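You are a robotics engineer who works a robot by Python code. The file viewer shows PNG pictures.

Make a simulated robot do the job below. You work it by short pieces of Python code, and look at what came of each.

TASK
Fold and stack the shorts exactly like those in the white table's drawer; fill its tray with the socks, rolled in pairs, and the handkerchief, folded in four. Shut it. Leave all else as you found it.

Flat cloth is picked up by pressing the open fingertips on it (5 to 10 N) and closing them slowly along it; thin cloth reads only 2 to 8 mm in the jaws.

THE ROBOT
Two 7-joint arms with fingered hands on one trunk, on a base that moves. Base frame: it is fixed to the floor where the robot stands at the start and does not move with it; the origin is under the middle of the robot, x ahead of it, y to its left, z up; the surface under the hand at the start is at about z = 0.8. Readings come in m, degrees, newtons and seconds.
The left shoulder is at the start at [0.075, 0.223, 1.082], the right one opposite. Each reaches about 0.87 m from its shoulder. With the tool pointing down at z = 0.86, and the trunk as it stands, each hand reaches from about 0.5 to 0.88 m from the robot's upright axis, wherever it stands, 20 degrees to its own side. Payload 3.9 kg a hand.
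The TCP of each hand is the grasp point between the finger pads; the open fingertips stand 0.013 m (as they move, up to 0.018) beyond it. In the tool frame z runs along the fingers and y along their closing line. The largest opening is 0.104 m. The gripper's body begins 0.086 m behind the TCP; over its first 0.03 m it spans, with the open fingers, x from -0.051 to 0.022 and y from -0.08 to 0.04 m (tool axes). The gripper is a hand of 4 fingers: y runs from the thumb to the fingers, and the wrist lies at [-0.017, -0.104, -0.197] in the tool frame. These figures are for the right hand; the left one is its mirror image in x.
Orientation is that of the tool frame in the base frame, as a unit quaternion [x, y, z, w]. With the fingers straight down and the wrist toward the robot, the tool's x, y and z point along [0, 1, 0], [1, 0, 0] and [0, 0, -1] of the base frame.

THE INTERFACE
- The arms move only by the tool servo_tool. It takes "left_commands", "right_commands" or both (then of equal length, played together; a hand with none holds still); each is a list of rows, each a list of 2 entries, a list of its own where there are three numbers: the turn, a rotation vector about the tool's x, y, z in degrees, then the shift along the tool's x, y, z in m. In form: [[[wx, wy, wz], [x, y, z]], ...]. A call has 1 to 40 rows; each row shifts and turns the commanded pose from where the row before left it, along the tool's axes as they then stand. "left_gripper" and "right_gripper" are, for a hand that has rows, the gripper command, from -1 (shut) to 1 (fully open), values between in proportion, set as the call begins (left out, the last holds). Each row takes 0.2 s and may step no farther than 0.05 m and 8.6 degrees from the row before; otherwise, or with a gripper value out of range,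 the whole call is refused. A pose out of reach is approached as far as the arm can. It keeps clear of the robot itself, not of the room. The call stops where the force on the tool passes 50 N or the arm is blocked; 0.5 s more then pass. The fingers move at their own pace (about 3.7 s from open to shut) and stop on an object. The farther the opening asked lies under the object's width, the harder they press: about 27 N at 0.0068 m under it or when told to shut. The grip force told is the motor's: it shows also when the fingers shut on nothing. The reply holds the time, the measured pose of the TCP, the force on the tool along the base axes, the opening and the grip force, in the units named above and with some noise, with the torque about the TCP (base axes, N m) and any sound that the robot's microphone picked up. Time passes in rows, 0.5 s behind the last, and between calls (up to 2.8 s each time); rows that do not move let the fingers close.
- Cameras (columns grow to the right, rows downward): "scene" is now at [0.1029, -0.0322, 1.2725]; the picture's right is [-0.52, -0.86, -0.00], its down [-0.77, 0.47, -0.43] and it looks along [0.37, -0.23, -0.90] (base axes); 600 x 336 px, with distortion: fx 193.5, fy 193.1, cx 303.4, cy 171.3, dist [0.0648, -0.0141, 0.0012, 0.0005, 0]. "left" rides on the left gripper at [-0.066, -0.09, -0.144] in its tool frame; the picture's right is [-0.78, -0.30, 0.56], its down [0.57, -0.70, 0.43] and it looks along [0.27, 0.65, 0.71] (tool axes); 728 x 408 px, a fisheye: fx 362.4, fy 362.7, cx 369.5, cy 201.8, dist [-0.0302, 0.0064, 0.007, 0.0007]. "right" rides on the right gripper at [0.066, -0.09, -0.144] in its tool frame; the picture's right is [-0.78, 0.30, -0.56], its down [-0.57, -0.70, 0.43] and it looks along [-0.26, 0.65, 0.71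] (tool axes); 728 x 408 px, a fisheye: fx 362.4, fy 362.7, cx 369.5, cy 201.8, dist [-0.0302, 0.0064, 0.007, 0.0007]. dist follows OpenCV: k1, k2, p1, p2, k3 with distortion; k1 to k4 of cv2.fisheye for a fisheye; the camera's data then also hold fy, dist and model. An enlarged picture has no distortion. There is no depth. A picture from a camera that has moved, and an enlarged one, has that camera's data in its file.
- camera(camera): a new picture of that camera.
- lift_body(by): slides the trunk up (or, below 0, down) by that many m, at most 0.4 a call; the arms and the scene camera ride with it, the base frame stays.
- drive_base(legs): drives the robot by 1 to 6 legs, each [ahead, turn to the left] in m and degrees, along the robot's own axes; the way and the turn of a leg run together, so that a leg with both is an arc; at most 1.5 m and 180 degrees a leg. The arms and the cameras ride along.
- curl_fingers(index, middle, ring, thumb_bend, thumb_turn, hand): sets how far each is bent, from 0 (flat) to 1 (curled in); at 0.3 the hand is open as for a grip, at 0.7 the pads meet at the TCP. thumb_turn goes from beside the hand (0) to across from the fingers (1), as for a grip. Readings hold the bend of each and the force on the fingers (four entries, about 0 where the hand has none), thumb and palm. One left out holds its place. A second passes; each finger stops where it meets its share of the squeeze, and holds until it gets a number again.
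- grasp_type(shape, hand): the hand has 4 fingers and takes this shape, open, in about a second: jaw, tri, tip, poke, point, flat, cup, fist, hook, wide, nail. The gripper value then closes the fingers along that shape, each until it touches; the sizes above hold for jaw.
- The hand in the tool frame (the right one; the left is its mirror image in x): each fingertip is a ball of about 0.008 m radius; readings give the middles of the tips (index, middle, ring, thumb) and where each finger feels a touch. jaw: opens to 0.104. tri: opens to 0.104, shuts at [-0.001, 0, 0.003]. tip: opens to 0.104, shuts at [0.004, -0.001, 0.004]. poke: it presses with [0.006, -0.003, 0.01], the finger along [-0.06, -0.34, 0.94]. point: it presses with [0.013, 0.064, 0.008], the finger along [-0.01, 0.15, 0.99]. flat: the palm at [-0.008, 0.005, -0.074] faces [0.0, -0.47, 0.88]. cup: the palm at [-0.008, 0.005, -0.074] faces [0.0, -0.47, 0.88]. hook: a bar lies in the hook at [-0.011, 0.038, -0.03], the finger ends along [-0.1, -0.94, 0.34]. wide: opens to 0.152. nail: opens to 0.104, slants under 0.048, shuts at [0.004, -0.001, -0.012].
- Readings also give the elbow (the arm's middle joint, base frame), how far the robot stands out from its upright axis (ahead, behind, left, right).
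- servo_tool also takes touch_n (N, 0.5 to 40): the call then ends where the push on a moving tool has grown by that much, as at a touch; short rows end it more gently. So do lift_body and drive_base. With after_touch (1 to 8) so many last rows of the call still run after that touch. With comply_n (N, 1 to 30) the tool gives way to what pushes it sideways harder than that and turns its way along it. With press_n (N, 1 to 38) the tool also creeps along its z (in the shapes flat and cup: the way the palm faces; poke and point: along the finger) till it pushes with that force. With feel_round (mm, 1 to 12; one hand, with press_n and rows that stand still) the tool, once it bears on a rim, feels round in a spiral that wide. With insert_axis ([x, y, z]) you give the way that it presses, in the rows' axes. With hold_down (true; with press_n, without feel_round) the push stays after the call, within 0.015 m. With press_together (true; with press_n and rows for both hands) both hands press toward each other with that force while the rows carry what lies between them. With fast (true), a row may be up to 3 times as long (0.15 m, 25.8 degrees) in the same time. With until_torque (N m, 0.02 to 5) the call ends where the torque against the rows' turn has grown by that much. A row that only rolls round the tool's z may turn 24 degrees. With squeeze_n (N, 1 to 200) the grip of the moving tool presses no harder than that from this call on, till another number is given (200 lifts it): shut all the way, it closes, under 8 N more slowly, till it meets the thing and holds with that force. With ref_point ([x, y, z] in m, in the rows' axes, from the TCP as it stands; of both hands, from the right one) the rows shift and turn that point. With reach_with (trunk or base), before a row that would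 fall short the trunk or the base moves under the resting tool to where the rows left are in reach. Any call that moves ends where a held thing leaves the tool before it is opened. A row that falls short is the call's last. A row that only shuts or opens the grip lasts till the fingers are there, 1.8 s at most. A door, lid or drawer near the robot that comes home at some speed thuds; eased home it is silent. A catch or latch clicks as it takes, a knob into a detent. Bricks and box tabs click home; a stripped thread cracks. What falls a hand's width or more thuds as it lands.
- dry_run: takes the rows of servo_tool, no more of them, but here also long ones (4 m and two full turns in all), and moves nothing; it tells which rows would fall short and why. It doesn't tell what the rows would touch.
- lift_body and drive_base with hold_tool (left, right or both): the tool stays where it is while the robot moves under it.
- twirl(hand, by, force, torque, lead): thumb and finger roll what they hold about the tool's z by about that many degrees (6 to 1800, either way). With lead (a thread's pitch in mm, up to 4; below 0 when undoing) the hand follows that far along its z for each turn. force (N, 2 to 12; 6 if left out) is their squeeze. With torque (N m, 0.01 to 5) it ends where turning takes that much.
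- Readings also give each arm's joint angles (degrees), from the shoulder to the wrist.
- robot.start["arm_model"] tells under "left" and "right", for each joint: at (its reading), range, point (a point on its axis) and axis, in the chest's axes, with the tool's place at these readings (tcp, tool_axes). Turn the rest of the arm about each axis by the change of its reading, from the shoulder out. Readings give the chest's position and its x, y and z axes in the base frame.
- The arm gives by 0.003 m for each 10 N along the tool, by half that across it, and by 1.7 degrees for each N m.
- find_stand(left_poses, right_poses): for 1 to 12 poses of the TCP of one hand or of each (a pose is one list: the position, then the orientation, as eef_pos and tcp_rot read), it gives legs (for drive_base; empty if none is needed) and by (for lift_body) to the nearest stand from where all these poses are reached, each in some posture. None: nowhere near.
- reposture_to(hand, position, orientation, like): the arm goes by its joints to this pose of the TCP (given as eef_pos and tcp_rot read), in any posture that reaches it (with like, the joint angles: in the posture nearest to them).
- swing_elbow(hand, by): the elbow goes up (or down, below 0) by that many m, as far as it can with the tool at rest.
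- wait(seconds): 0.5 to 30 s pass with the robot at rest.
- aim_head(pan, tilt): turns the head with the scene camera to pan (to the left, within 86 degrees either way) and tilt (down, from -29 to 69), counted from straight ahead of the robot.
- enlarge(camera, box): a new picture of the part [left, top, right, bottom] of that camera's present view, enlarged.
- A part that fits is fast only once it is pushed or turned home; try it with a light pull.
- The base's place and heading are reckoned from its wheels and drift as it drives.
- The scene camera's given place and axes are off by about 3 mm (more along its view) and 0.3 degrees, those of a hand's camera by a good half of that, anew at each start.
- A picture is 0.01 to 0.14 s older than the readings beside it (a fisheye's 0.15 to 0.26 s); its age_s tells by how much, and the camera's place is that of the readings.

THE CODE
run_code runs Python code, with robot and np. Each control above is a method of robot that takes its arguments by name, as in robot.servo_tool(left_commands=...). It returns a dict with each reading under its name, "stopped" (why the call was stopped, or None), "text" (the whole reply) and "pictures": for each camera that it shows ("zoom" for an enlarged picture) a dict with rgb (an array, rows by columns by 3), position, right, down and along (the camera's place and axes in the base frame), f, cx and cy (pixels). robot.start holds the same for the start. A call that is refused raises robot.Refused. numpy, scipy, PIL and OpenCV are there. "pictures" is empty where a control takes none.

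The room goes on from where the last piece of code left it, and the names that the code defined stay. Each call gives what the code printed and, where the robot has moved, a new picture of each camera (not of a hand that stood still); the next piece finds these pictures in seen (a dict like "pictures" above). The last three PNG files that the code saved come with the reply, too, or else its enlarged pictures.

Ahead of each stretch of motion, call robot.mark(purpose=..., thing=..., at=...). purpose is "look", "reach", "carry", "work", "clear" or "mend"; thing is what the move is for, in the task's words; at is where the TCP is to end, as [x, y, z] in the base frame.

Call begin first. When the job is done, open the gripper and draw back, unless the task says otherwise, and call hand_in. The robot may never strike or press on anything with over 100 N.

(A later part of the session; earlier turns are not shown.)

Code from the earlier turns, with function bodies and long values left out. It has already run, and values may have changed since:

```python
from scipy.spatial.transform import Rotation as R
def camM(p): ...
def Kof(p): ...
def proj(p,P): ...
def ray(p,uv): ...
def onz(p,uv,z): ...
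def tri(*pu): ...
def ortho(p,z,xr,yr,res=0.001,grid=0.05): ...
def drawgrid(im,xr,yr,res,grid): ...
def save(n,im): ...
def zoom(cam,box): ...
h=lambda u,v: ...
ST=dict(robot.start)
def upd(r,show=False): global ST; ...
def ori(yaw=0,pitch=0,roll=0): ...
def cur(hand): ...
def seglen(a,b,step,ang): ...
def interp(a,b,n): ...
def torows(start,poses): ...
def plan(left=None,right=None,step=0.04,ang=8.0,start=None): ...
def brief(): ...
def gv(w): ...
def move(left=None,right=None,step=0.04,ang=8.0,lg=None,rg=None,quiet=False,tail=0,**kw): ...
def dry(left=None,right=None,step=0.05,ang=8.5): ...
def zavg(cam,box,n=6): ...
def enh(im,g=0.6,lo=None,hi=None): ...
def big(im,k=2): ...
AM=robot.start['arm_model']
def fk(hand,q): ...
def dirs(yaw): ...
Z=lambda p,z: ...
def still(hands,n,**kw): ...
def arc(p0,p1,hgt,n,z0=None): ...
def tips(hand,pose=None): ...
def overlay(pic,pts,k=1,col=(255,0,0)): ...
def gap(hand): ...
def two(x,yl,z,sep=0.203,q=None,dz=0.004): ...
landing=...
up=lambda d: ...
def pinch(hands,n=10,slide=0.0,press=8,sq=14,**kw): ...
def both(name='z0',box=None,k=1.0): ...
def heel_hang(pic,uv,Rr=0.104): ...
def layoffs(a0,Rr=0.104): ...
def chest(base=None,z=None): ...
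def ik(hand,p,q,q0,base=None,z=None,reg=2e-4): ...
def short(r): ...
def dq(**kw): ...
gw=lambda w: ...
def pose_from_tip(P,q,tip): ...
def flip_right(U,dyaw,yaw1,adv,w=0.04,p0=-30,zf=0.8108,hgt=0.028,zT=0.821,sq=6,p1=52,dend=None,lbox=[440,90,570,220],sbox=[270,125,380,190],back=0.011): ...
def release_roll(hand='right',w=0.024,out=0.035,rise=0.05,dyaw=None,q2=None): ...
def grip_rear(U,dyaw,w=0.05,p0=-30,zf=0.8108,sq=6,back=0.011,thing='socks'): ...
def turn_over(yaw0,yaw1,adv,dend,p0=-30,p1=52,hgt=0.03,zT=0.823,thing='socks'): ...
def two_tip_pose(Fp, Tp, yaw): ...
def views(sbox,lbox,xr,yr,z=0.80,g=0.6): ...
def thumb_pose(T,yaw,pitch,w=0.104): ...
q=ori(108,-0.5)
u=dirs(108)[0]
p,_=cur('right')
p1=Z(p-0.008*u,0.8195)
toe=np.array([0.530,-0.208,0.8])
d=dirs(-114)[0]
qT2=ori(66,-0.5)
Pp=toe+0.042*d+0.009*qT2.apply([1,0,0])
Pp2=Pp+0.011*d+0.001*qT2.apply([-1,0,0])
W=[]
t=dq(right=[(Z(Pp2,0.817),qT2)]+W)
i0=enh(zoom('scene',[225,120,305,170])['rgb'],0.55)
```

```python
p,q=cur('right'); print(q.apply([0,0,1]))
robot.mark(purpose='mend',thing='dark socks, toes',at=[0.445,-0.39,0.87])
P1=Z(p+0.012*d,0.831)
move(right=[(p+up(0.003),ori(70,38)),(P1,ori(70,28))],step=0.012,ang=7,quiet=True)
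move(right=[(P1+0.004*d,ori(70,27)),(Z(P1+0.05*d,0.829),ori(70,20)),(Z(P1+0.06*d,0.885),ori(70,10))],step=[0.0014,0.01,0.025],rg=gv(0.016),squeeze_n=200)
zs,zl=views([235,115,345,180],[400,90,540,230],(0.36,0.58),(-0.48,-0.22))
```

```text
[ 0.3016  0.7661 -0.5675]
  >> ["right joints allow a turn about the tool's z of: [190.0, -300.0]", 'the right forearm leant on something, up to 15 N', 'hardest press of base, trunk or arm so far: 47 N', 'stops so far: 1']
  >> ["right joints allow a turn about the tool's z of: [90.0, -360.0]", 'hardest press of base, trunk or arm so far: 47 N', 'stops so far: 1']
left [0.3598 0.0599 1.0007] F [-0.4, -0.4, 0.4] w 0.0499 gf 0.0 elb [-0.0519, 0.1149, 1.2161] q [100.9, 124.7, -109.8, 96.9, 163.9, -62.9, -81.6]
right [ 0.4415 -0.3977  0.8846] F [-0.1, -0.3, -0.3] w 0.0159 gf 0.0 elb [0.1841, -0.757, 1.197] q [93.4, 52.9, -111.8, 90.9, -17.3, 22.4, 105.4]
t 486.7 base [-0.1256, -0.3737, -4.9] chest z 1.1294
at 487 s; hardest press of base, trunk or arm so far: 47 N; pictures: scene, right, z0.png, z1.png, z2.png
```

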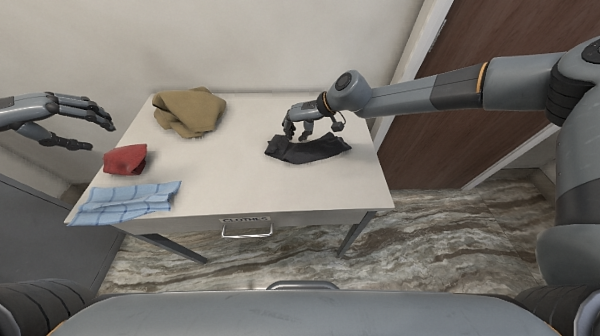

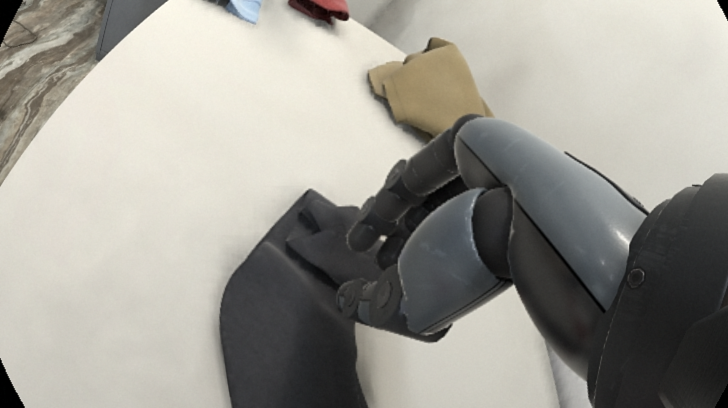

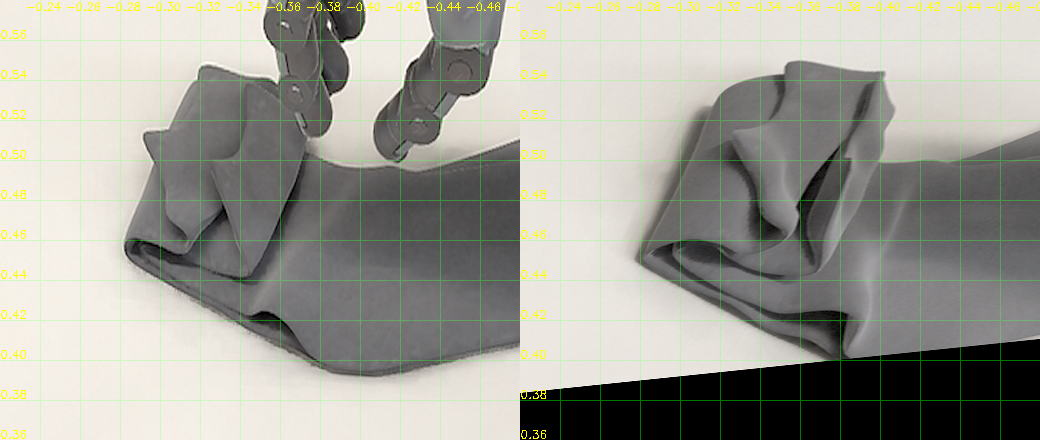

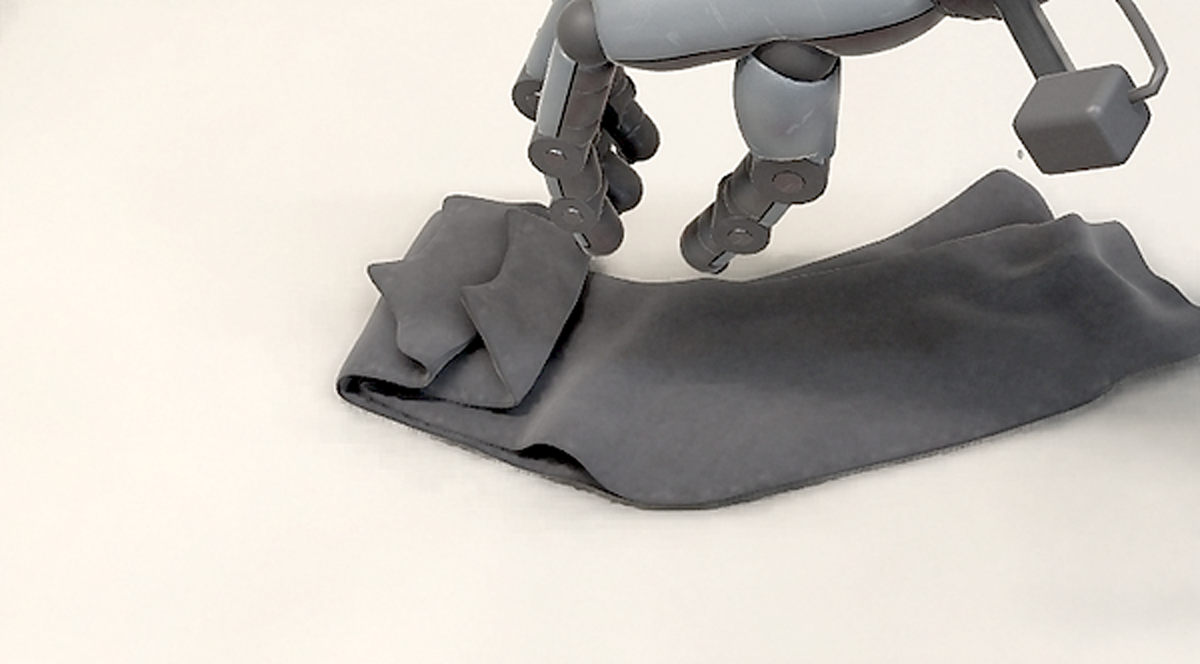

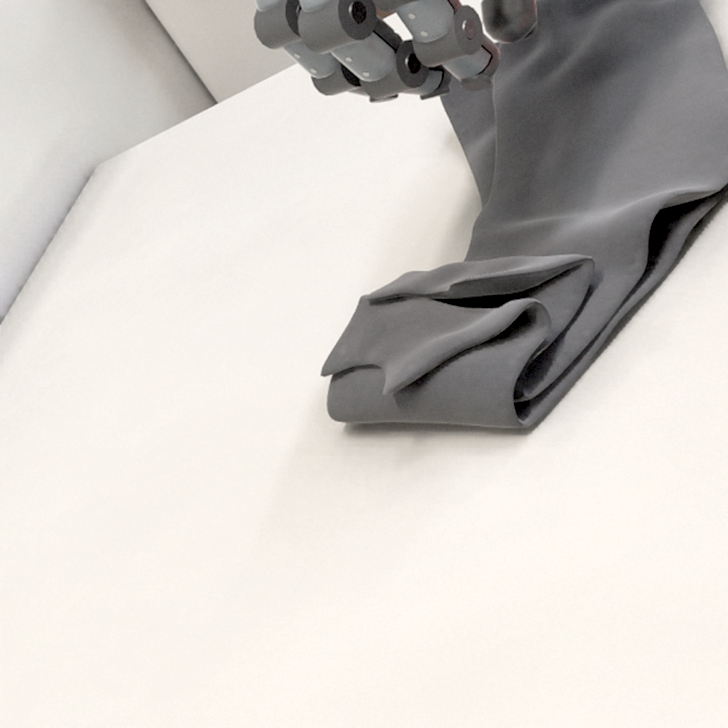

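```python
def armpts(hand,q,base=None,z=None):
    c,Rc=chest(base,z); P,Rm,pts=fk(hand,q); return Rc.apply(P)+c, Rc.apply(pts)+c, Rc.as_matrix()@Rm
q0=np.array(ST['right_joint_angles'] if 'right_joint_angles' in ST else [ST[k] for k in ST if 'right' in k and 'joint' in k][0])
print([k for k in ST if 'right' in k]); print(q0)
Pt=np.array([0.475,-0.315,0.90]); qt=ori(66,-18)
q1,e1,e2=ik('right',Pt,qt,[85,22,-80,75,100,-65,-10]); print(np.round(q1,1),e1,e2)
for t in np.linspace(0,1,7):
    P,pts,Rm=armpts('right',q0+(q1-q0)*t); print(np.round(P,3),np.round(Rm[:,2],2),'j6',np.round(pts[5],3),'j7',np.round(pts[6],3))
```

```text
['right_eef_pos', 'right_tcp_rot', 'right_ft_force', 'right_moment', 'right_gripper_width', 'right_grip_force', 'right_shape', 'right_bend', 'right_finger forces', 'right_fingertips', 'right_joint angles', 'right_elbow', "right joints allow a turn about the tool's z of", 'right_touch', 'stopped in row 3 (right hand)', 'right_mean force', 'the right forearm leant on something, up to 48 N', 'stopped in row 10 (right hand)', 'the right forearm leant on something, up to 15 N']
[  93.4   52.9 -111.8   90.9  -17.3   22.4  105.4]
[ 90.8  21.9 -80.4  71.8  95.7 -64.6  -4.1] 1.1713846194970844e-06 0.0011566193508334116
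[ 0.442 -0.398  0.885] [ 0.06  0.17 -0.98] j6 [ 0.411 -0.534  1.06 ] j7 [ 0.424 -0.496  1.023]
[ 0.521 -0.354  0.942] [ 0.31  0.26 -0.91] j6 [ 0.434 -0.502  1.085] j7 [ 0.46  -0.462  1.058]
[ 0.581 -0.342  0.978] [ 0.47  0.2  -0.86] j6 [ 0.453 -0.473  1.105] j7 [ 0.489 -0.438  1.082]
[ 0.613 -0.348  0.98 ] [ 0.48  0.06 -0.88] j6 [ 0.468 -0.446  1.119] j7 [ 0.508 -0.419  1.093]
[ 0.605 -0.351  0.955] [ 0.35 -0.09 -0.93] j6 [ 0.477 -0.418  1.125] j7 [ 0.514 -0.399  1.09 ]
[ 0.556 -0.34   0.921] [ 0.12 -0.21 -0.97] j6 [ 0.479 -0.389  1.124] j7 [ 0.506 -0.373  1.079]
[ 0.475 -0.315  0.9  ] [-0.13 -0.28 -0.95] j6 [ 0.475 -0.357  1.119] j7 [ 0.482 -0.341  1.067]
at 487 s; hardest press of base, trunk or arm so far: 47 N; pictures: none, as the robot has not moved
```

```python
robot.mark(purpose='reach',thing='dark socks',at=[0.475,-0.315,0.82])
r=upd(robot.reposture_to(hand='right',position=[float(x) for x in Pt],orientation=[float(x) for x in qt.as_quat()],like=[float(x) for x in q1])); brief()
def lowest(hand):
    P,pts,Rm=armpts(hand,np.array(ST[hand+'_joint angles'])); return np.round(pts[3:,2],3)
def predict(hand,W):
    q=np.array(ST[hand+'_joint angles']); out=[]
    for p,r_ in W:
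        q,e1,e2=ik(hand,p,r_,q); out.append(armpts(hand,q)[1][3:,2])
    return np.round(np.min(out,axis=0),3),np.round(q,0)
print(lowest('right'))
if ST['right_joint angles'][5]<-30 and grip_rear(np.array([0.489,-0.297,0.8]),-114,w=0.044,p0=-35,thing='dark socks'):
    i0=enh(zoom('scene',[235,120,315,170])['rgb'],0.55)
    print(predict('right',[(np.array([0.45,-0.36,0.85]),ori(70,10)),(np.array([0.44,-0.39,0.835]),ori(76,52))]))
    save('z1',i0)
```

```text
left [0.36   0.06   1.0008] F [-0.4, -0.5, 0.5] w 0.0499 gf 0.1 elb [-0.0519, 0.1149, 1.2168] q [99.8, 124.6, -108.9, 96.8, 164.3, -62.9, -81.8]
right [ 0.4743 -0.3155  0.9001] F [-0.2, -0.2, -0.4] w 0.0159 gf 0.2 elb [0.235, -0.615, 1.155] q [90.6, 22.0, -79.9, 71.7, 95.6, -65.2, -4.5]
t 489.6 base [-0.1256, -0.3737, -4.9] chest z 1.1289
[1.155 1.146 1.12  1.068]
right hand would fall short: row 2 (row 2: the arm is stretched; short by 0.004 m and 1.0 degrees; another posture of the arm reaches the last pose; with reach_with the robot looks for a place from which the rows are in reach)
at 490 s; hardest press of base, trunk or arm so far: 47 N; pictures: scene, right
```

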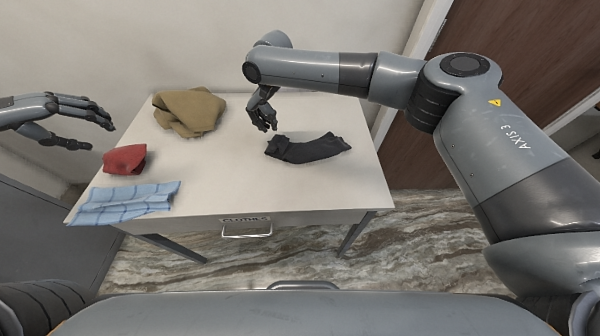

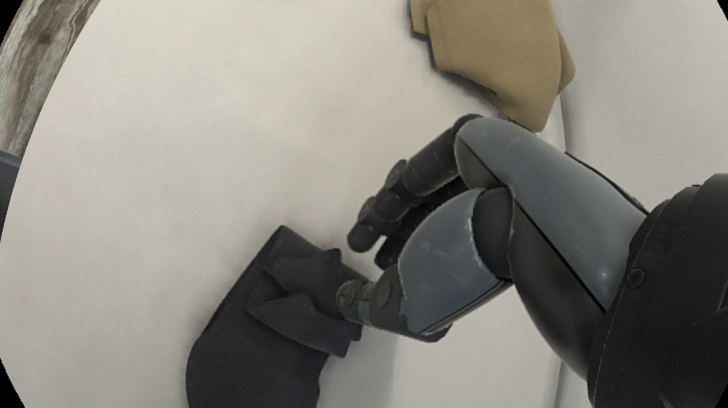

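```python
if grip_rear(np.array([0.489,-0.297,0.8]),-114,w=0.042,p0=-29,thing='dark socks'):
    i0=enh(zoom('scene',[235,120,315,170])['rgb'],0.55)
    lo,qq=predict('right',[(np.array([0.45,-0.36,0.85]),ori(70,10)),(np.array([0.44,-0.39,0.835]),ori(76,52))]); print(lo,qq)
    if lo[2]>0.89 and turn_over(66,74,0.062,-111,p0=-29,p1=53,hgt=0.026,zT=0.8215,thing='dark socks'):
        print(lowest('right'))
        save('z1',np.vstack([i0,enh(zoom('scene',[250,120,330,170])['rgb'],0.55)]))
        save('z0',np.hstack([enh(zoom('left',[420,90,540,210])['rgb'],0.55),enh(zoom('right',[220,170,440,390])['rgb'],0.5)]))
```

```text
every row is in reach
  >> ["right joints allow a turn about the tool's z of: [80.0, -10.0]", 'hardest press of base, trunk or arm so far: 47 N', 'stops so far: 1']
  >> ["right joints allow a turn about the tool's z of: [90.0, -10.0]", 'hardest press of base, trunk or arm so far: 47 N', 'stops so far: 1']
[[ 0.4639 -0.3146  0.8164]
 [ 0.4809 -0.3217  0.8146]
 [ 0.4995 -0.3261  0.8186]
 [ 0.4648 -0.3329  0.8251]] [0.0203 0.0222]
[0.915 0.905 0.874 0.873] [ 27.  29. -27.  87. 121. -51. -80.]
at 493 s; hardest press of base, trunk or arm so far: 47 N; pictures: scene, right, 665_zoom.png
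```

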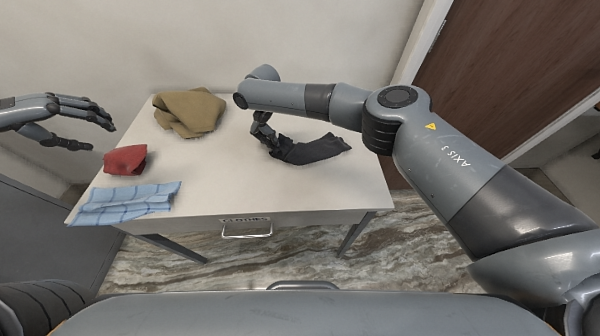

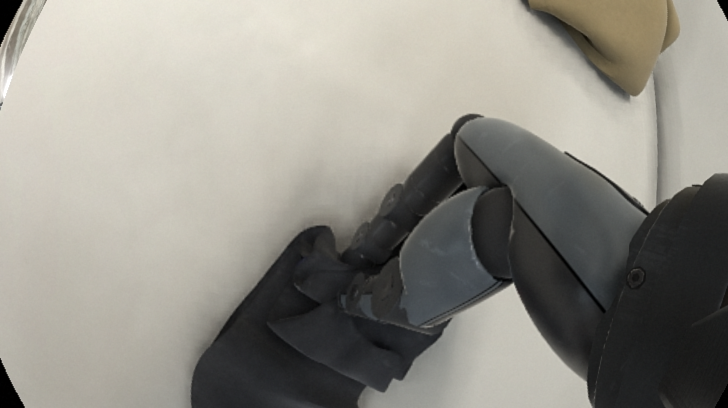

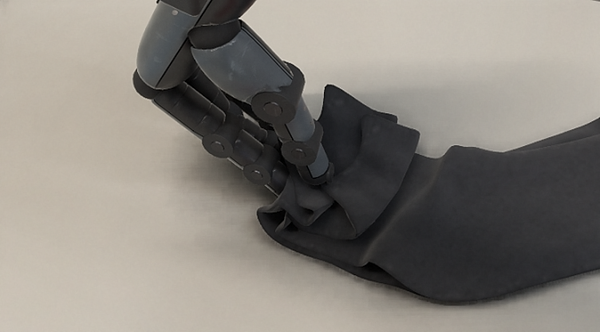

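```python
for nm,qq in [('touch',[39.6,31.9,-61.2,74.7,-5,33.1,53]),('ok1',[23.8,42,-29.2,89.8,139.6,-57,-89.6]),('ok2',[40.4,20.1,-38.8,72.6,130.6,-52.2,-87.8]),('ok3',[42.4,27.3,-33.5,63.4,136,-71.7,-91.3])]:
    P,pts,Rm=armpts('right',np.array(qq)); print(nm,np.round(P,3),np.round(pts[3:,2],3))
```

```text
touch [ 0.473 -0.332  0.857] [0.948 0.899 0.883 0.885]
ok1 [ 0.395 -0.449  0.84 ] [0.94  0.922 0.867 0.869]
ok2 [ 0.434 -0.278  0.843] [0.938 0.921 0.87  0.872]
ok3 [ 0.445 -0.392  0.842] [0.959 0.937 0.872 0.873]
at 493 s; hardest press of base, trunk or arm so far: 47 N; pictures: none, as the robot has not moved
```

```python
def wristpts(hand,q,base=None,z=None):
    m=AM[hand]; Rm=np.eye(3); t=np.zeros(3); pts=[]; axs=[]
    for i in range(7):
        a=np.array(m['axis'][i]); a=a/np.linalg.norm(a); p0=np.array(m['point'][i]); pts.append(Rm@p0+t); axs.append(Rm@a)
        Ri=R.from_rotvec(a*np.radians(q[i]-m['at'][i])).as_matrix(); t=Rm@(p0-Ri@p0)+t; Rm=Rm@Ri
    c,Rc=chest(base,z); fe=pts[4]+axs[4]*np.dot(pts[5]-pts[4],axs[4])
    return Rc.apply(np.array([pts[3],fe,pts[5],pts[6]]))+c, Rc.apply(axs[5])
for nm,qq in [('touch',[39.6,31.9,-61.2,74.7,-5,33.1,53]),('ok1',[23.8,42,-29.2,89.8,139.6,-57,-89.6]),('ok2',[40.4,20.1,-38.8,72.6,130.6,-52.2,-87.8]),('ok3',[42.4,27.3,-33.5,63.4,136,-71.7,-91.3]),('pred',[27,29,-27,87,121,-51,-80])]:
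    pts,ax=wristpts('right',np.array(qq)); print(nm,np.round(pts[:,2],3),np.round(ax,2))
def predict(hand,W):
    q=np.array(ST[hand+'_joint angles']); out=[]
    for p,r_ in W:
        q,e1,e2=ik(hand,p,r_,q); out.append(wristpts(hand,q)[0][:,2])
    return np.round(np.min(out,axis=0),3),np.round(q,0)
def lowest(hand): return np.round(wristpts(hand,np.array(ST[hand+'_joint angles']))[0][:,2],3)
```

```text
touch [0.948 0.833 0.883 0.885] [ 0.54 -0.24  0.81]
ok1 [0.94  0.928 0.867 0.869] [ 0.01  0.04 -1.  ]
ok2 [0.938 0.932 0.87  0.872] [ 0.04  0.03 -1.  ]
ok3 [0.959 0.934 0.872 0.873] [-0.02  0.02 -1.  ]
pred [0.915 0.938 0.877 0.877] [ 0.17 -0.05 -0.98]
at 493 s; hardest press of base, trunk or arm so far: 47 N; pictures: none, as the robot has not moved
```

```python
if turn_over(66,74,0.064,-111,p0=-29,p1=53,hgt=0.026,zT=0.8215,thing='dark socks'):
    print(lowest('right'))
    save('z1',big(enh(zoom('scene',[250,120,330,170])['rgb'],0.55)))
    save('z0',np.hstack([enh(zoom('left',[420,90,540,210])['rgb'],0.55),enh(zoom('right',[220,170,440,390])['rgb'],0.5)]))
```

```text
every row is in reach
  >> ["right joints allow a turn about the tool's z of: [70.0, -130.0]", 'hardest press of base, trunk or arm so far: 47 N', 'stops so far: 1']
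left [0.3599 0.0598 1.0008] F [-0.2, -0.2, 0.4] w 0.0499 gf 0.1 elb [-0.0521, 0.1149, 1.2189] q [99.8, 124.5, -109.2, 96.8, 164.4, -62.8, -82.1]
right [ 0.4426 -0.3869  0.8366] F [-0.4, -0.2, 0.4] w 0.0 gf 6.0 elb [0.0839, -0.7489, 0.9321] q [29.8, 34.2, -33.7, 86.9, 130.8, -45.0, -85.1]
t 496.5 base [-0.1256, -0.3737, -4.9] chest z 1.1306
[0.932 0.933 0.872 0.872]
at 497 s; hardest press of base, trunk or arm so far: 47 N; pictures: scene, right, z1.png, z0.png
```

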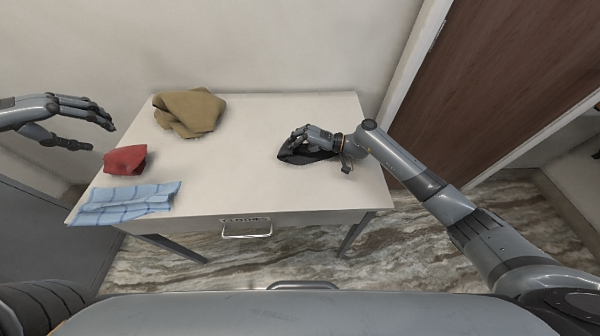

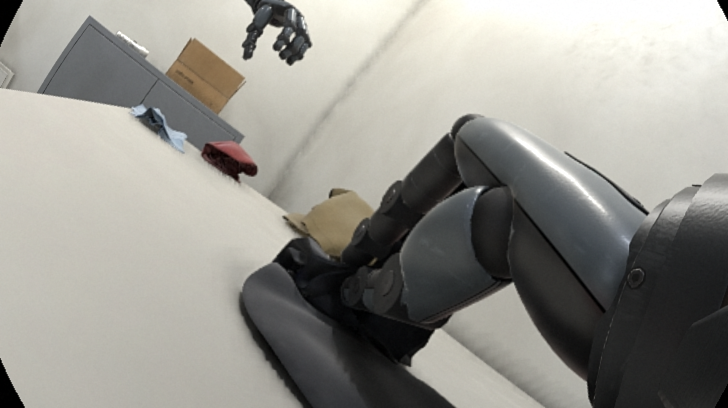

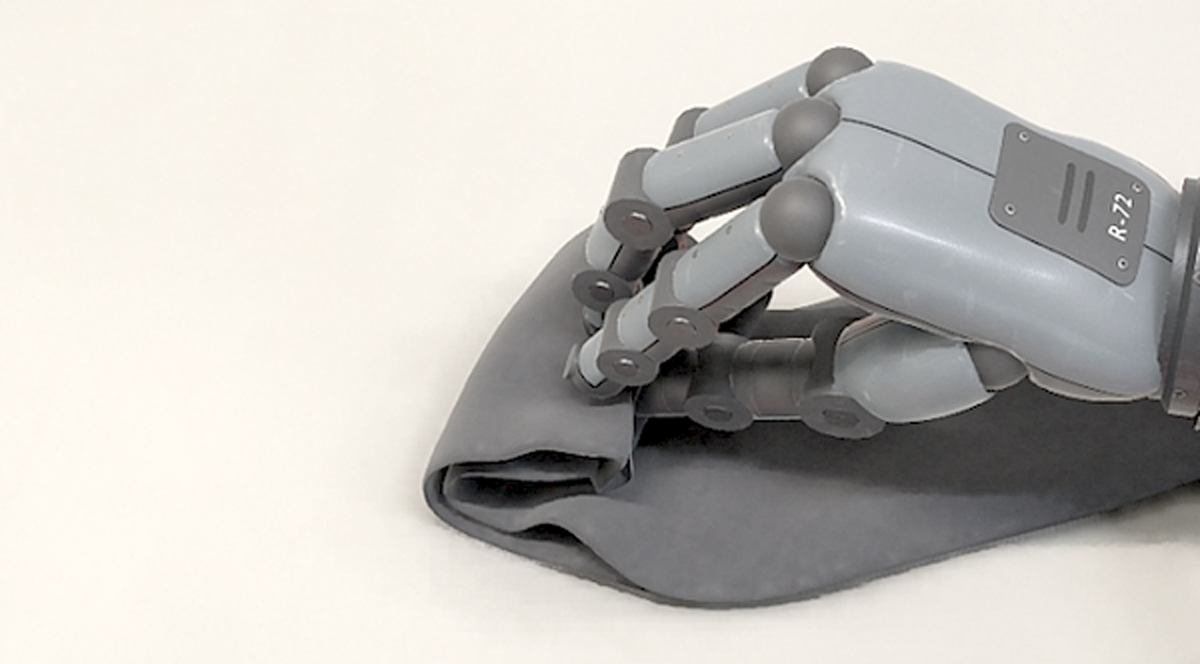

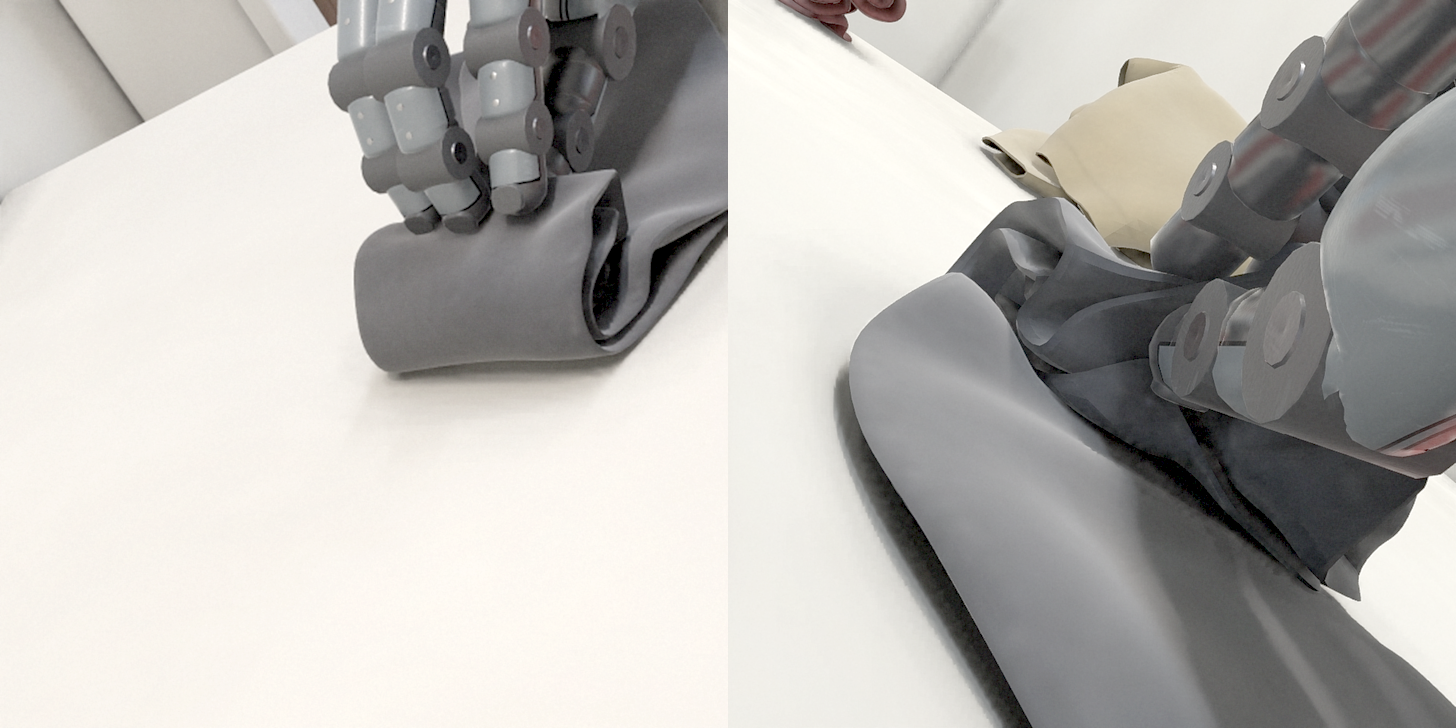

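```python
p,q=cur('right')
move(right=[(p+0.008*dirs(-106)[0]-up(0.001),q)],step=0.008,quiet=True)
robot.mark(purpose='clear',thing='dark socks',at=[0.43,-0.43,0.89])
release_roll(w=0.02,out=0.032,q2=ori(76,45))
zs,zl=views([250,115,360,180],[420,80,560,220],(0.34,0.58),(-0.60,-0.28))
```

```text
>> ["right joints allow a turn about the tool's z of: [70.0, -130.0]", 'hardest press of base, trunk or arm so far: 47 N', 'stops so far: 1']
  >> ["right joints allow a turn about the tool's z of: [70.0, -130.0]", 'hardest press of base, trunk or arm so far: 47 N', 'stops so far: 1']
[[ 0.4374 -0.376   0.8537]
 [ 0.4555 -0.38    0.8542]
 [ 0.4741 -0.3879  0.8569]
 [ 0.439  -0.3993  0.8249]]
  >> ["right joints allow a turn about the tool's z of: [30.0, -140.0]", 'hardest press of base, trunk or arm so far: 47 N', 'stops so far: 1']
left [0.36   0.0598 1.0007] F [-0.2, -0.1, 0.4] w 0.0499 gf 0.0 elb [-0.0521, 0.1149, 1.2189] q [99.8, 124.5, -109.2, 96.8, 164.5, -62.8, -82.1]
right [ 0.4303 -0.4279  0.8914] F [0.0, -0.4, -0.7] w 0.0223 gf 0.1 elb [0.084, -0.8009, 0.9829] q [34.1, 48.1, -35.5, 98.7, 128.9, -43.5, -70.1]
t 500.2 base [-0.1256, -0.3737, -4.9] chest z 1.1308
at 500 s; hardest press of base, trunk or arm so far: 47 N; pictures: scene, right, z0.png, z1.png, z2.png
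```

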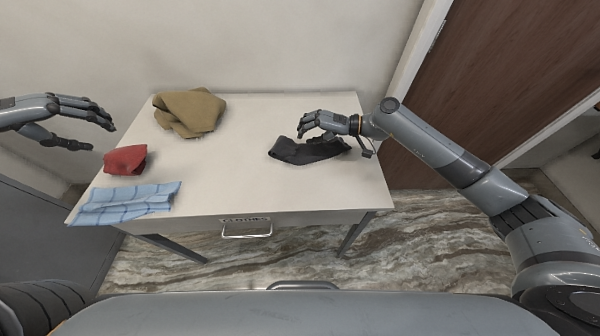

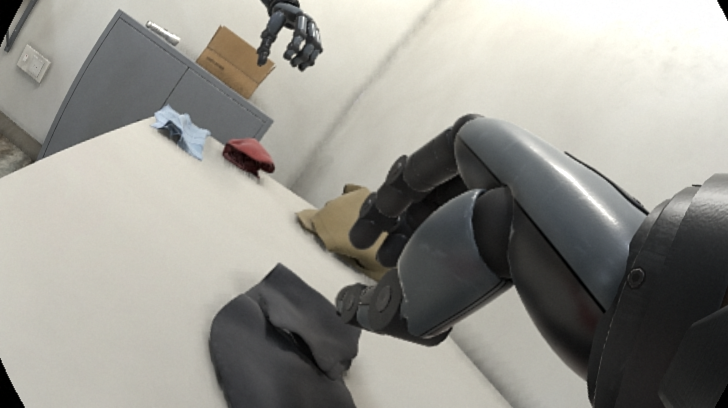

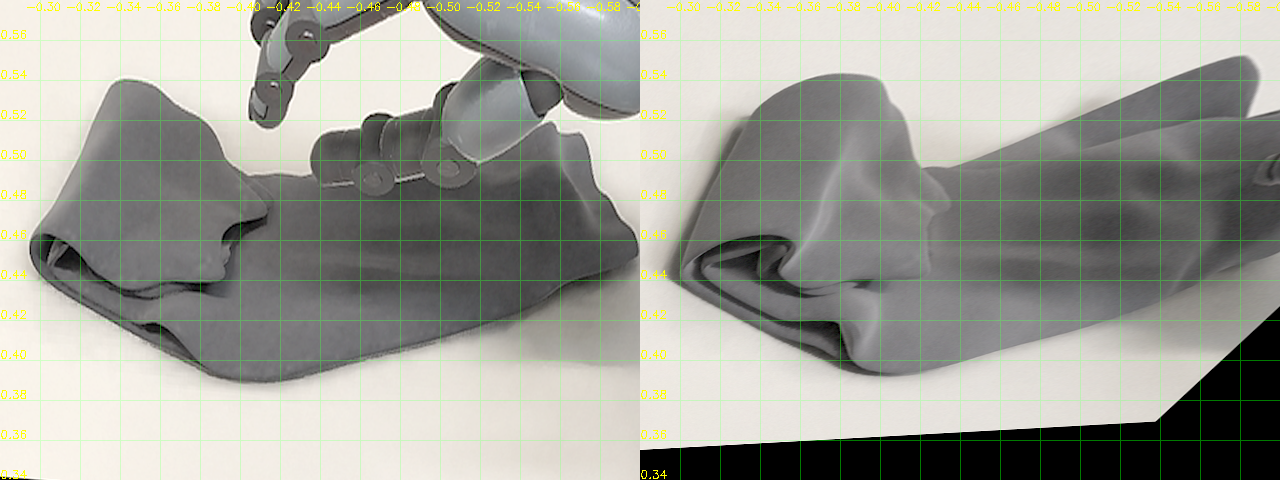

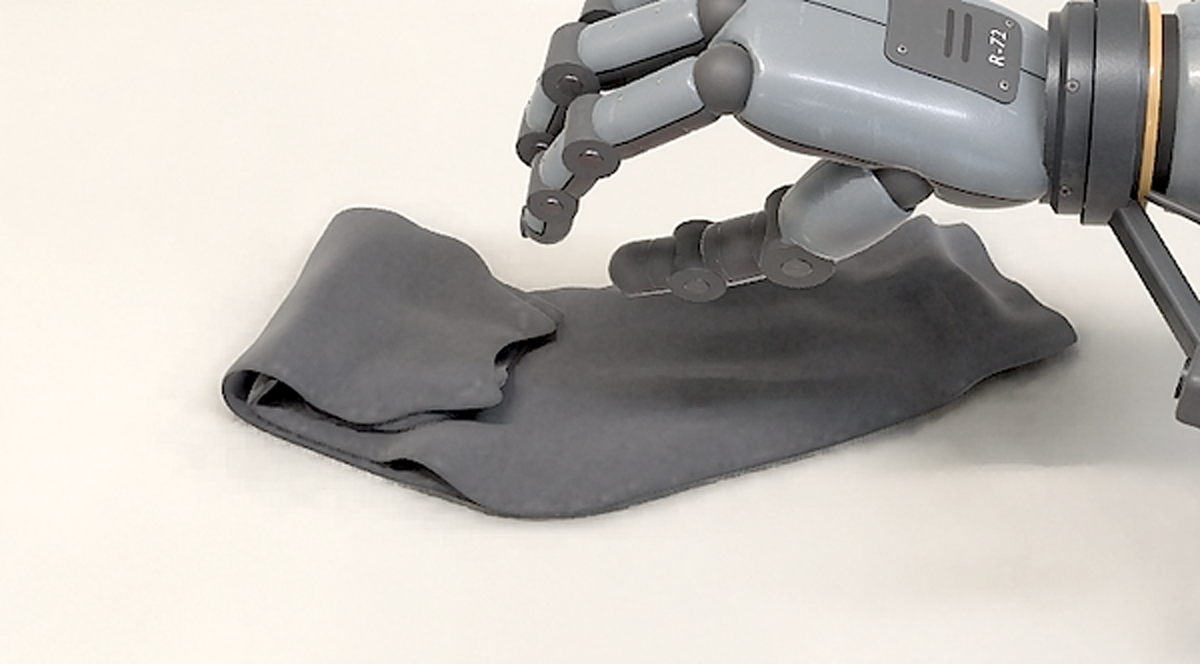

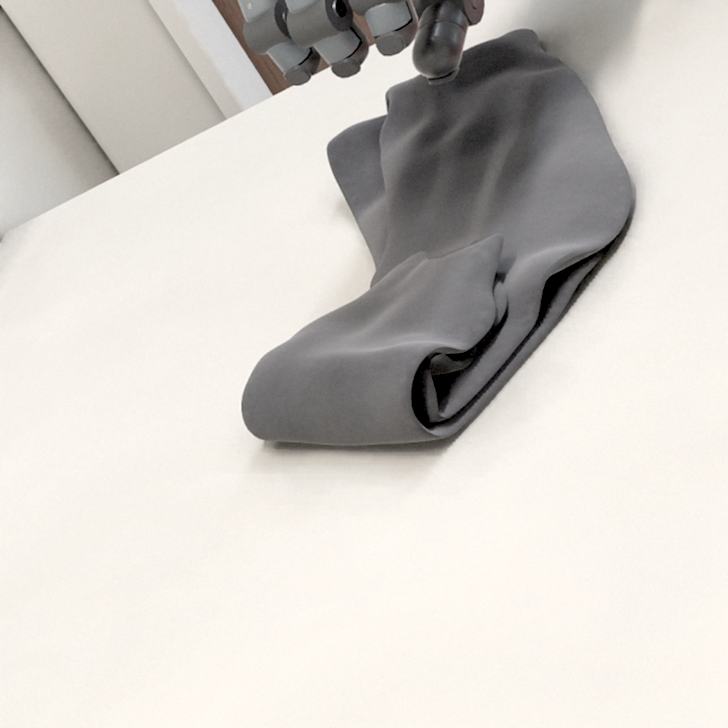

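```python
yaw0=65; u=dirs(yaw0)[0]; d=-u
T0=np.array([0.450,-0.379,0.8192]); F0=Z(T0+0.082*u,0.8125)
T1=Z(F0-0.026*u,0.818); F1=F0.copy()
Ps0,w0,pi0=two_tip_pose(F0,T0,yaw0); Ps1,w1,pi1=two_tip_pose(F1,T1,yaw0); print(w0,pi0,w1,pi1)
W0=[(Ps0[0]+up(0.055),ori(68,8)),(Ps0[0]+up(0.018),Ps0[1]),Ps0]
t=dq(right=W0+[Ps1]); print(t, predict('right',W0+[Ps1]))
if 'every row is in reach' in t:
    robot.mark(purpose='reach',thing='dark socks',at=[float(x) for x in Ps0[0]])
    move(right=W0,step=[0.012,0.015,0.008],rg=gv(w0),quiet=True); print(tips('right'),ST['right_ft_force'])
    i0=enh(zoom('scene',[245,120,325,170])['rgb'],0.55)
    robot.mark(purpose='work',thing='dark socks',at=[float(x) for x in Ps1[0]])
    move(right=[Ps1],step=0.00285,rg=-1,squeeze_n=4,tail=2); print(tips('right'),gap('right'))
    save('z1',np.vstack([i0,enh(zoom('scene',[245,120,325,170])['rgb'],0.55)]))
    save('z0',np.hstack([enh(zoom('left',[420,90,540,210])['rgb'],0.55),enh(zoom('right',[220,170,440,390])['rgb'],0.5)]))
```

```text
0.06627326418709785 -4.67110795950825 0.010575364531836648 -11.94417718844621
every row is in reach (array([1.028, 1.027, 1.024, 0.978]), array([ 69.,  18., -65.,  72.,  72., -65.,  -6.]))
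  >> ["right joints allow a turn about the tool's z of: [140.0, -50.0]", 'hardest press of base, trunk or arm so far: 47 N', 'stops so far: 1']
[[ 0.4746 -0.3009  0.8126]
 [ 0.4943 -0.3096  0.8118]
 [ 0.515  -0.3193  0.8168]
 [ 0.4493 -0.3805  0.8201]] [0.1, 0.0, -0.4]
  >> ['left_mean force: [-0.15, -0.33, 0.42]', 'right_mean force: [-0.49, -0.4, 0.2]', "right joints allow a turn about the tool's z of: [120.0, -30.0]", 'hardest press of base, trunk or arm so far: 47 N', 'stops so far: 1']
left [0.3598 0.06   1.0007] F [-0.1, -0.3, 0.5] w 0.0499 gf 0.0 elb [-0.0521, 0.1149, 1.218] q [99.8, 124.5, -109.1, 96.8, 164.4, -62.8, -82.0]
right [ 0.4787 -0.3158  0.8192] F [-0.5, -0.3, 0.1] w 0.0 gf 4.6 elb [0.2309, -0.631, 1.1051] q [80.7, 22.1, -81.8, 73.4, 87.1, -53.3, -3.4]
t 506.4 base [-0.1256, -0.3737, -4.9] chest z 1.1302
[[ 0.4742 -0.3097  0.8137]
 [ 0.4901 -0.3185  0.8141]
 [ 0.5047 -0.3275  0.8185]
 [ 0.4726 -0.3327  0.8193]] [0.0237 0.0231]
at 507 s; hardest press of base, trunk or arm so far: 47 N; pictures: scene, right, z1.png, z0.png
```

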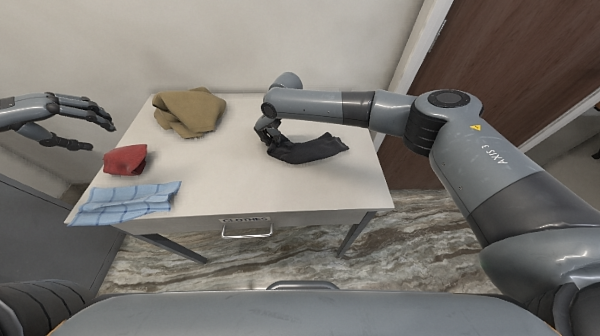

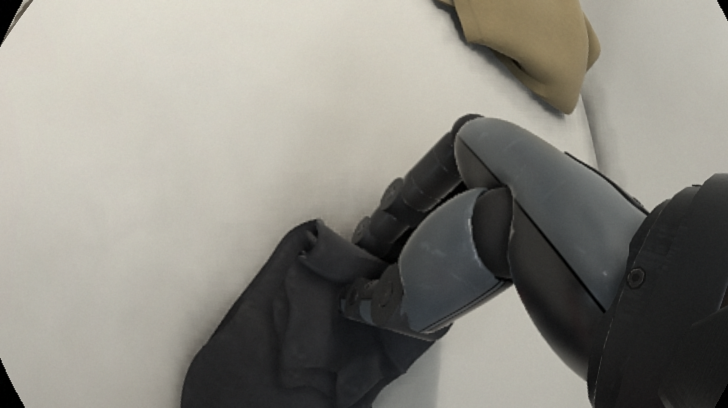

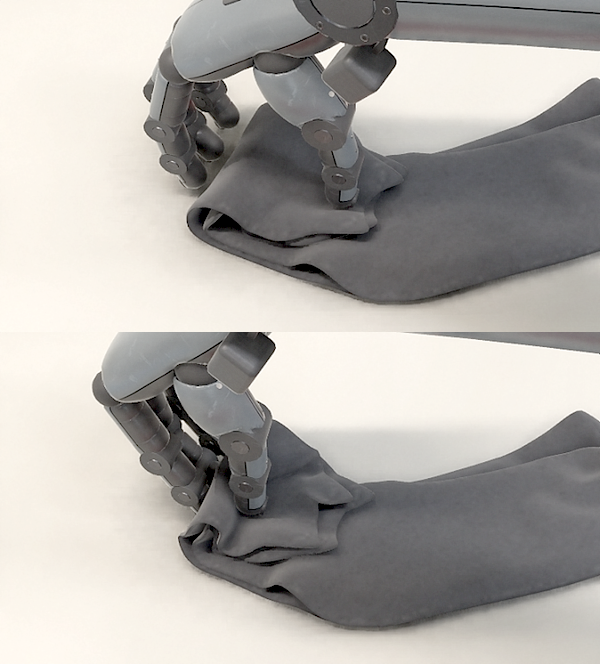

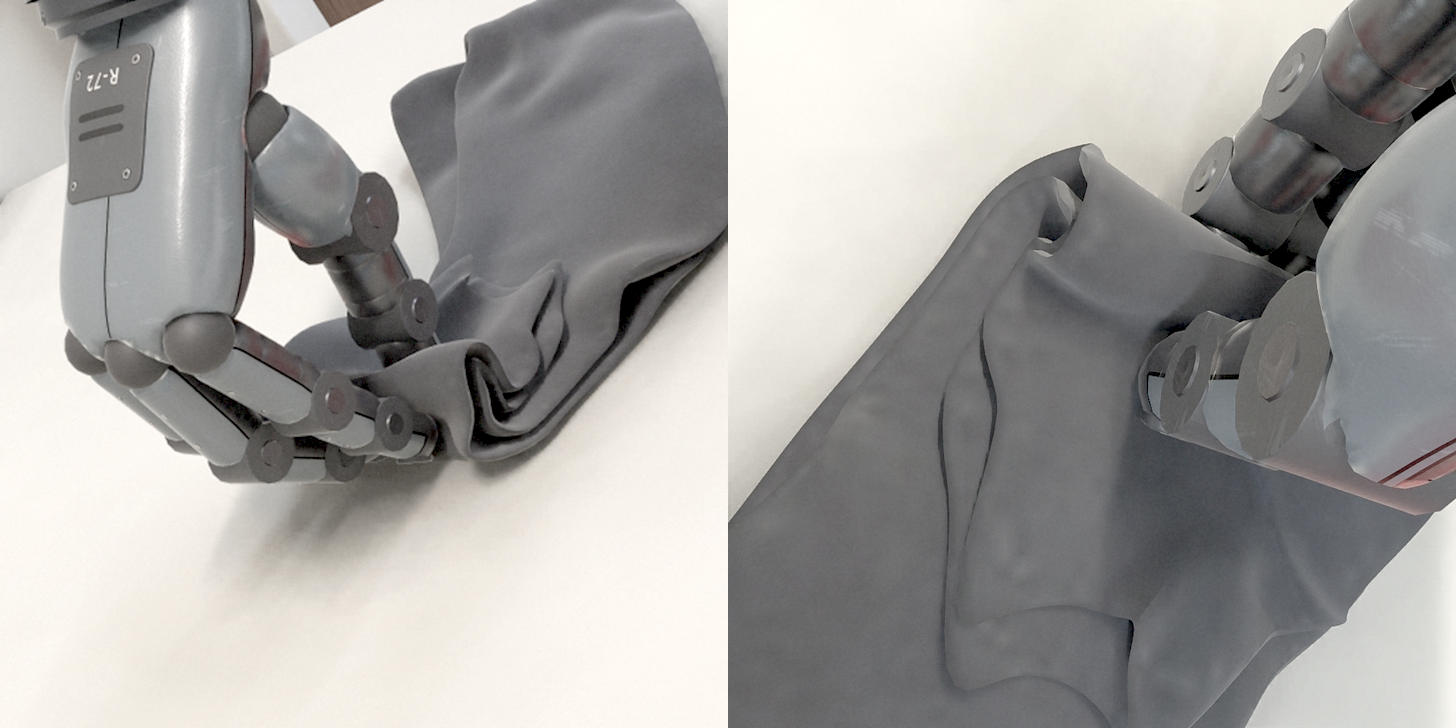

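```python
p,q=cur('right'); d=dirs(-113)[0]; d2=dirs(-100)[0]
W=[(Z(p+0.005*d,0.85),ori(66,5)),(Z(p+0.035*d,0.882),ori(68,32)),(Z(p+0.075*d,0.872),ori(74,50)),(Z(p+0.075*d+0.03*d2,0.85),ori(79,54)),(Z(p+0.075*d+0.045*d2,0.838),ori(82,54))]
t=dq(right=W); print(t,predict('right',W))
if 'every row is in reach' in t:
    robot.mark(purpose='work',thing='dark socks',at=[float(x) for x in W[-1][0]])
    move(right=W[:3],step=0.016,ang=7,squeeze_n=6,quiet=True)
    i0=enh(zoom('scene',[255,115,335,165])['rgb'],0.55)
    move(right=W[3:],step=0.012); print(lowest('right'))
    save('z1',np.vstack([i0,enh(zoom('scene',[260,120,340,170])['rgb'],0.55)]))
    save('z0',np.hstack([enh(zoom('left',[430,80,550,200])['rgb'],0.55),enh(zoom('right',[220,170,440,390])['rgb'],0.5)]))
```

```text
every row is in reach (array([0.926, 0.93 , 0.869, 0.87 ]), array([ 30.,  31., -25.,  77., 129., -64., -86.]))
  >> ["right joints allow a turn about the tool's z of: [70.0, -140.0]", 'hardest press of base, trunk or arm so far: 47 N', 'stops so far: 1']
  >> ["right joints allow a turn about the tool's z of: [90.0, -110.0]", 'hardest press of base, trunk or arm so far: 47 N', 'stops so far: 1']
left [0.3599 0.0598 1.0008] F [-0.2, -0.4, 0.7] w 0.0499 gf 0.1 elb [-0.052, 0.115, 1.2189] q [99.8, 124.5, -109.2, 96.8, 164.4, -62.8, -82.1]
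right [ 0.4407 -0.4295  0.8379] F [-0.3, -0.2, -0.2] w 0.0 gf 6.2 elb [0.095, -0.746, 0.938] q [32.0, 33.2, -28.3, 76.8, 133.4, -62.4, -87.8]
t 511.1 base [-0.1256, -0.3737, -4.9] chest z 1.1303
[0.938 0.93  0.869 0.87 ]
at 511 s; hardest press of base, trunk or arm so far: 47 N; pictures: scene, right, z1.png, z0.png
```

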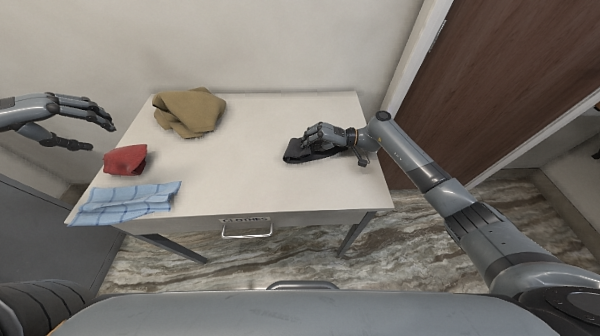

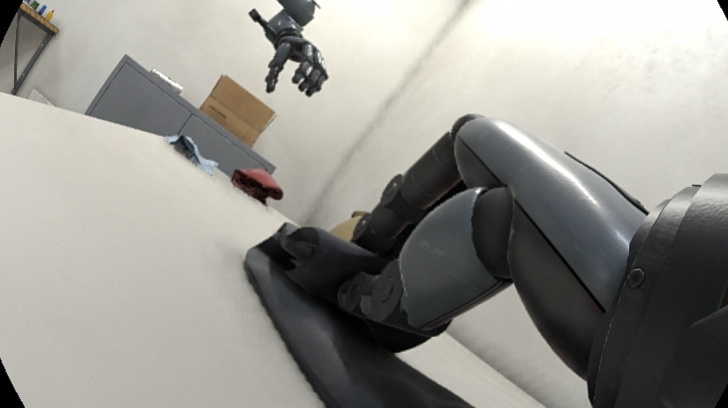

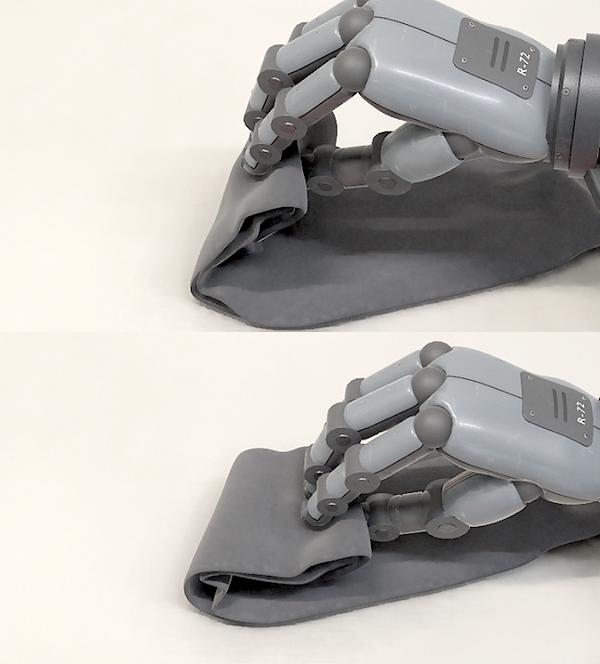

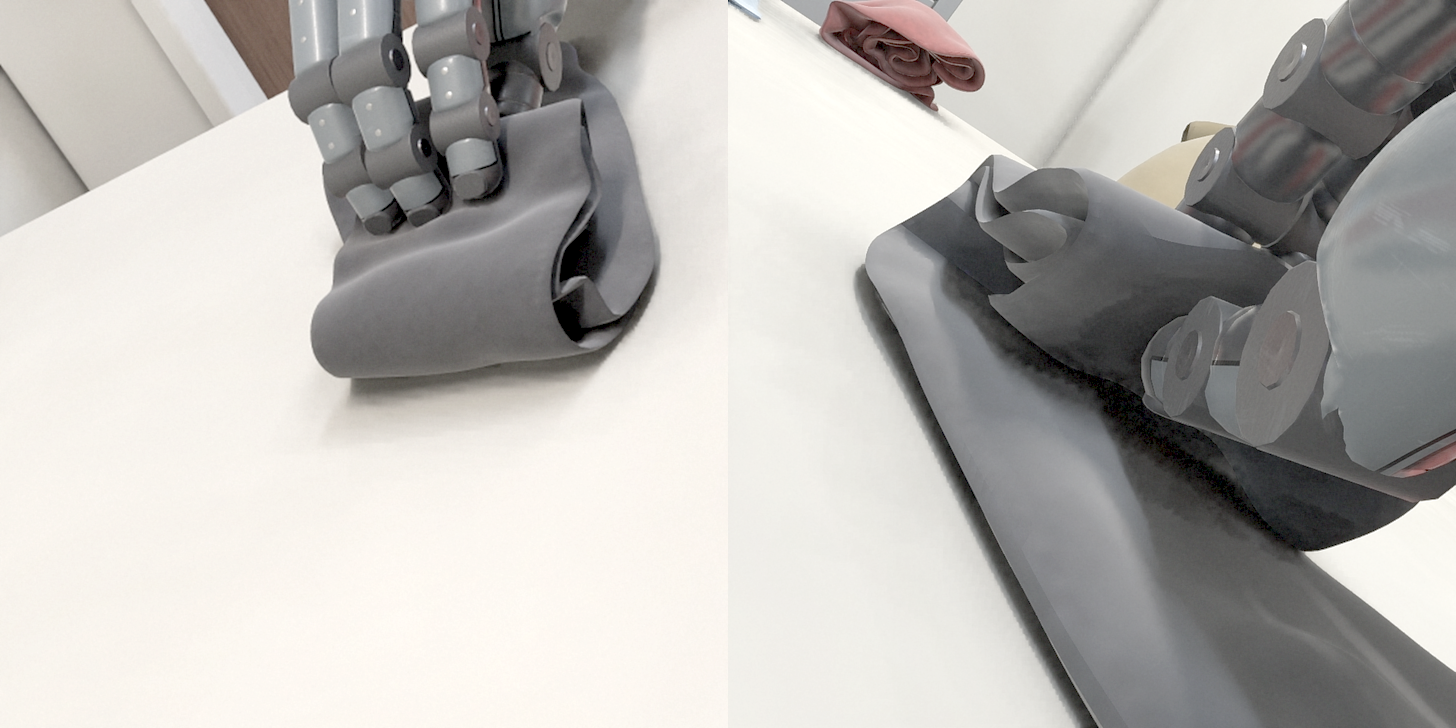

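```python
robot.mark(purpose='clear',thing='dark socks',at=[0.435,-0.465,0.895])
p,q=cur('right')
move(right=[(p-0.008*d2-up(0.003),ori(86,54))],step=0.008,quiet=True)
release_roll(w=0.02,out=0.032,q2=ori(86,45))
zs,zl=views([260,115,370,180],[430,70,570,210],(0.34,0.58),(-0.62,-0.30))
```

```text
>> ["right joints allow a turn about the tool's z of: [100.0, -110.0]", 'hardest press of base, trunk or arm so far: 47 N', 'stops so far: 1']
  >> ["right joints allow a turn about the tool's z of: [90.0, -110.0]", 'hardest press of base, trunk or arm so far: 47 N', 'stops so far: 1']
[[ 0.4365 -0.4046  0.8515]
 [ 0.4553 -0.4054  0.8523]
 [ 0.4748 -0.4085  0.8542]
 [ 0.4421 -0.4271  0.8231]]
  >> ["right joints allow a turn about the tool's z of: [50.0, -120.0]", 'hardest press of base, trunk or arm so far: 47 N', 'stops so far: 1']
left [0.3599 0.0598 1.0008] F [-0.4, -0.4, 0.6] w 0.0499 gf 0.1 elb [-0.0521, 0.1149, 1.2181] q [99.8, 124.5, -109.1, 96.8, 164.4, -62.8, -82.0]
right [ 0.4402 -0.4579  0.8893] F [-0.1, -0.3, -0.6] w 0.0215 gf 0.1 elb [0.1079, -0.781, 0.9821] q [38.2, 43.0, -31.2, 84.4, 131.9, -63.1, -76.6]
t 514.8 base [-0.1256, -0.3737, -4.9] chest z 1.1298
at 515 s; hardest press of base, trunk or arm so far: 47 N; pictures: scene, right, z0.png, z1.png, z2.png
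```

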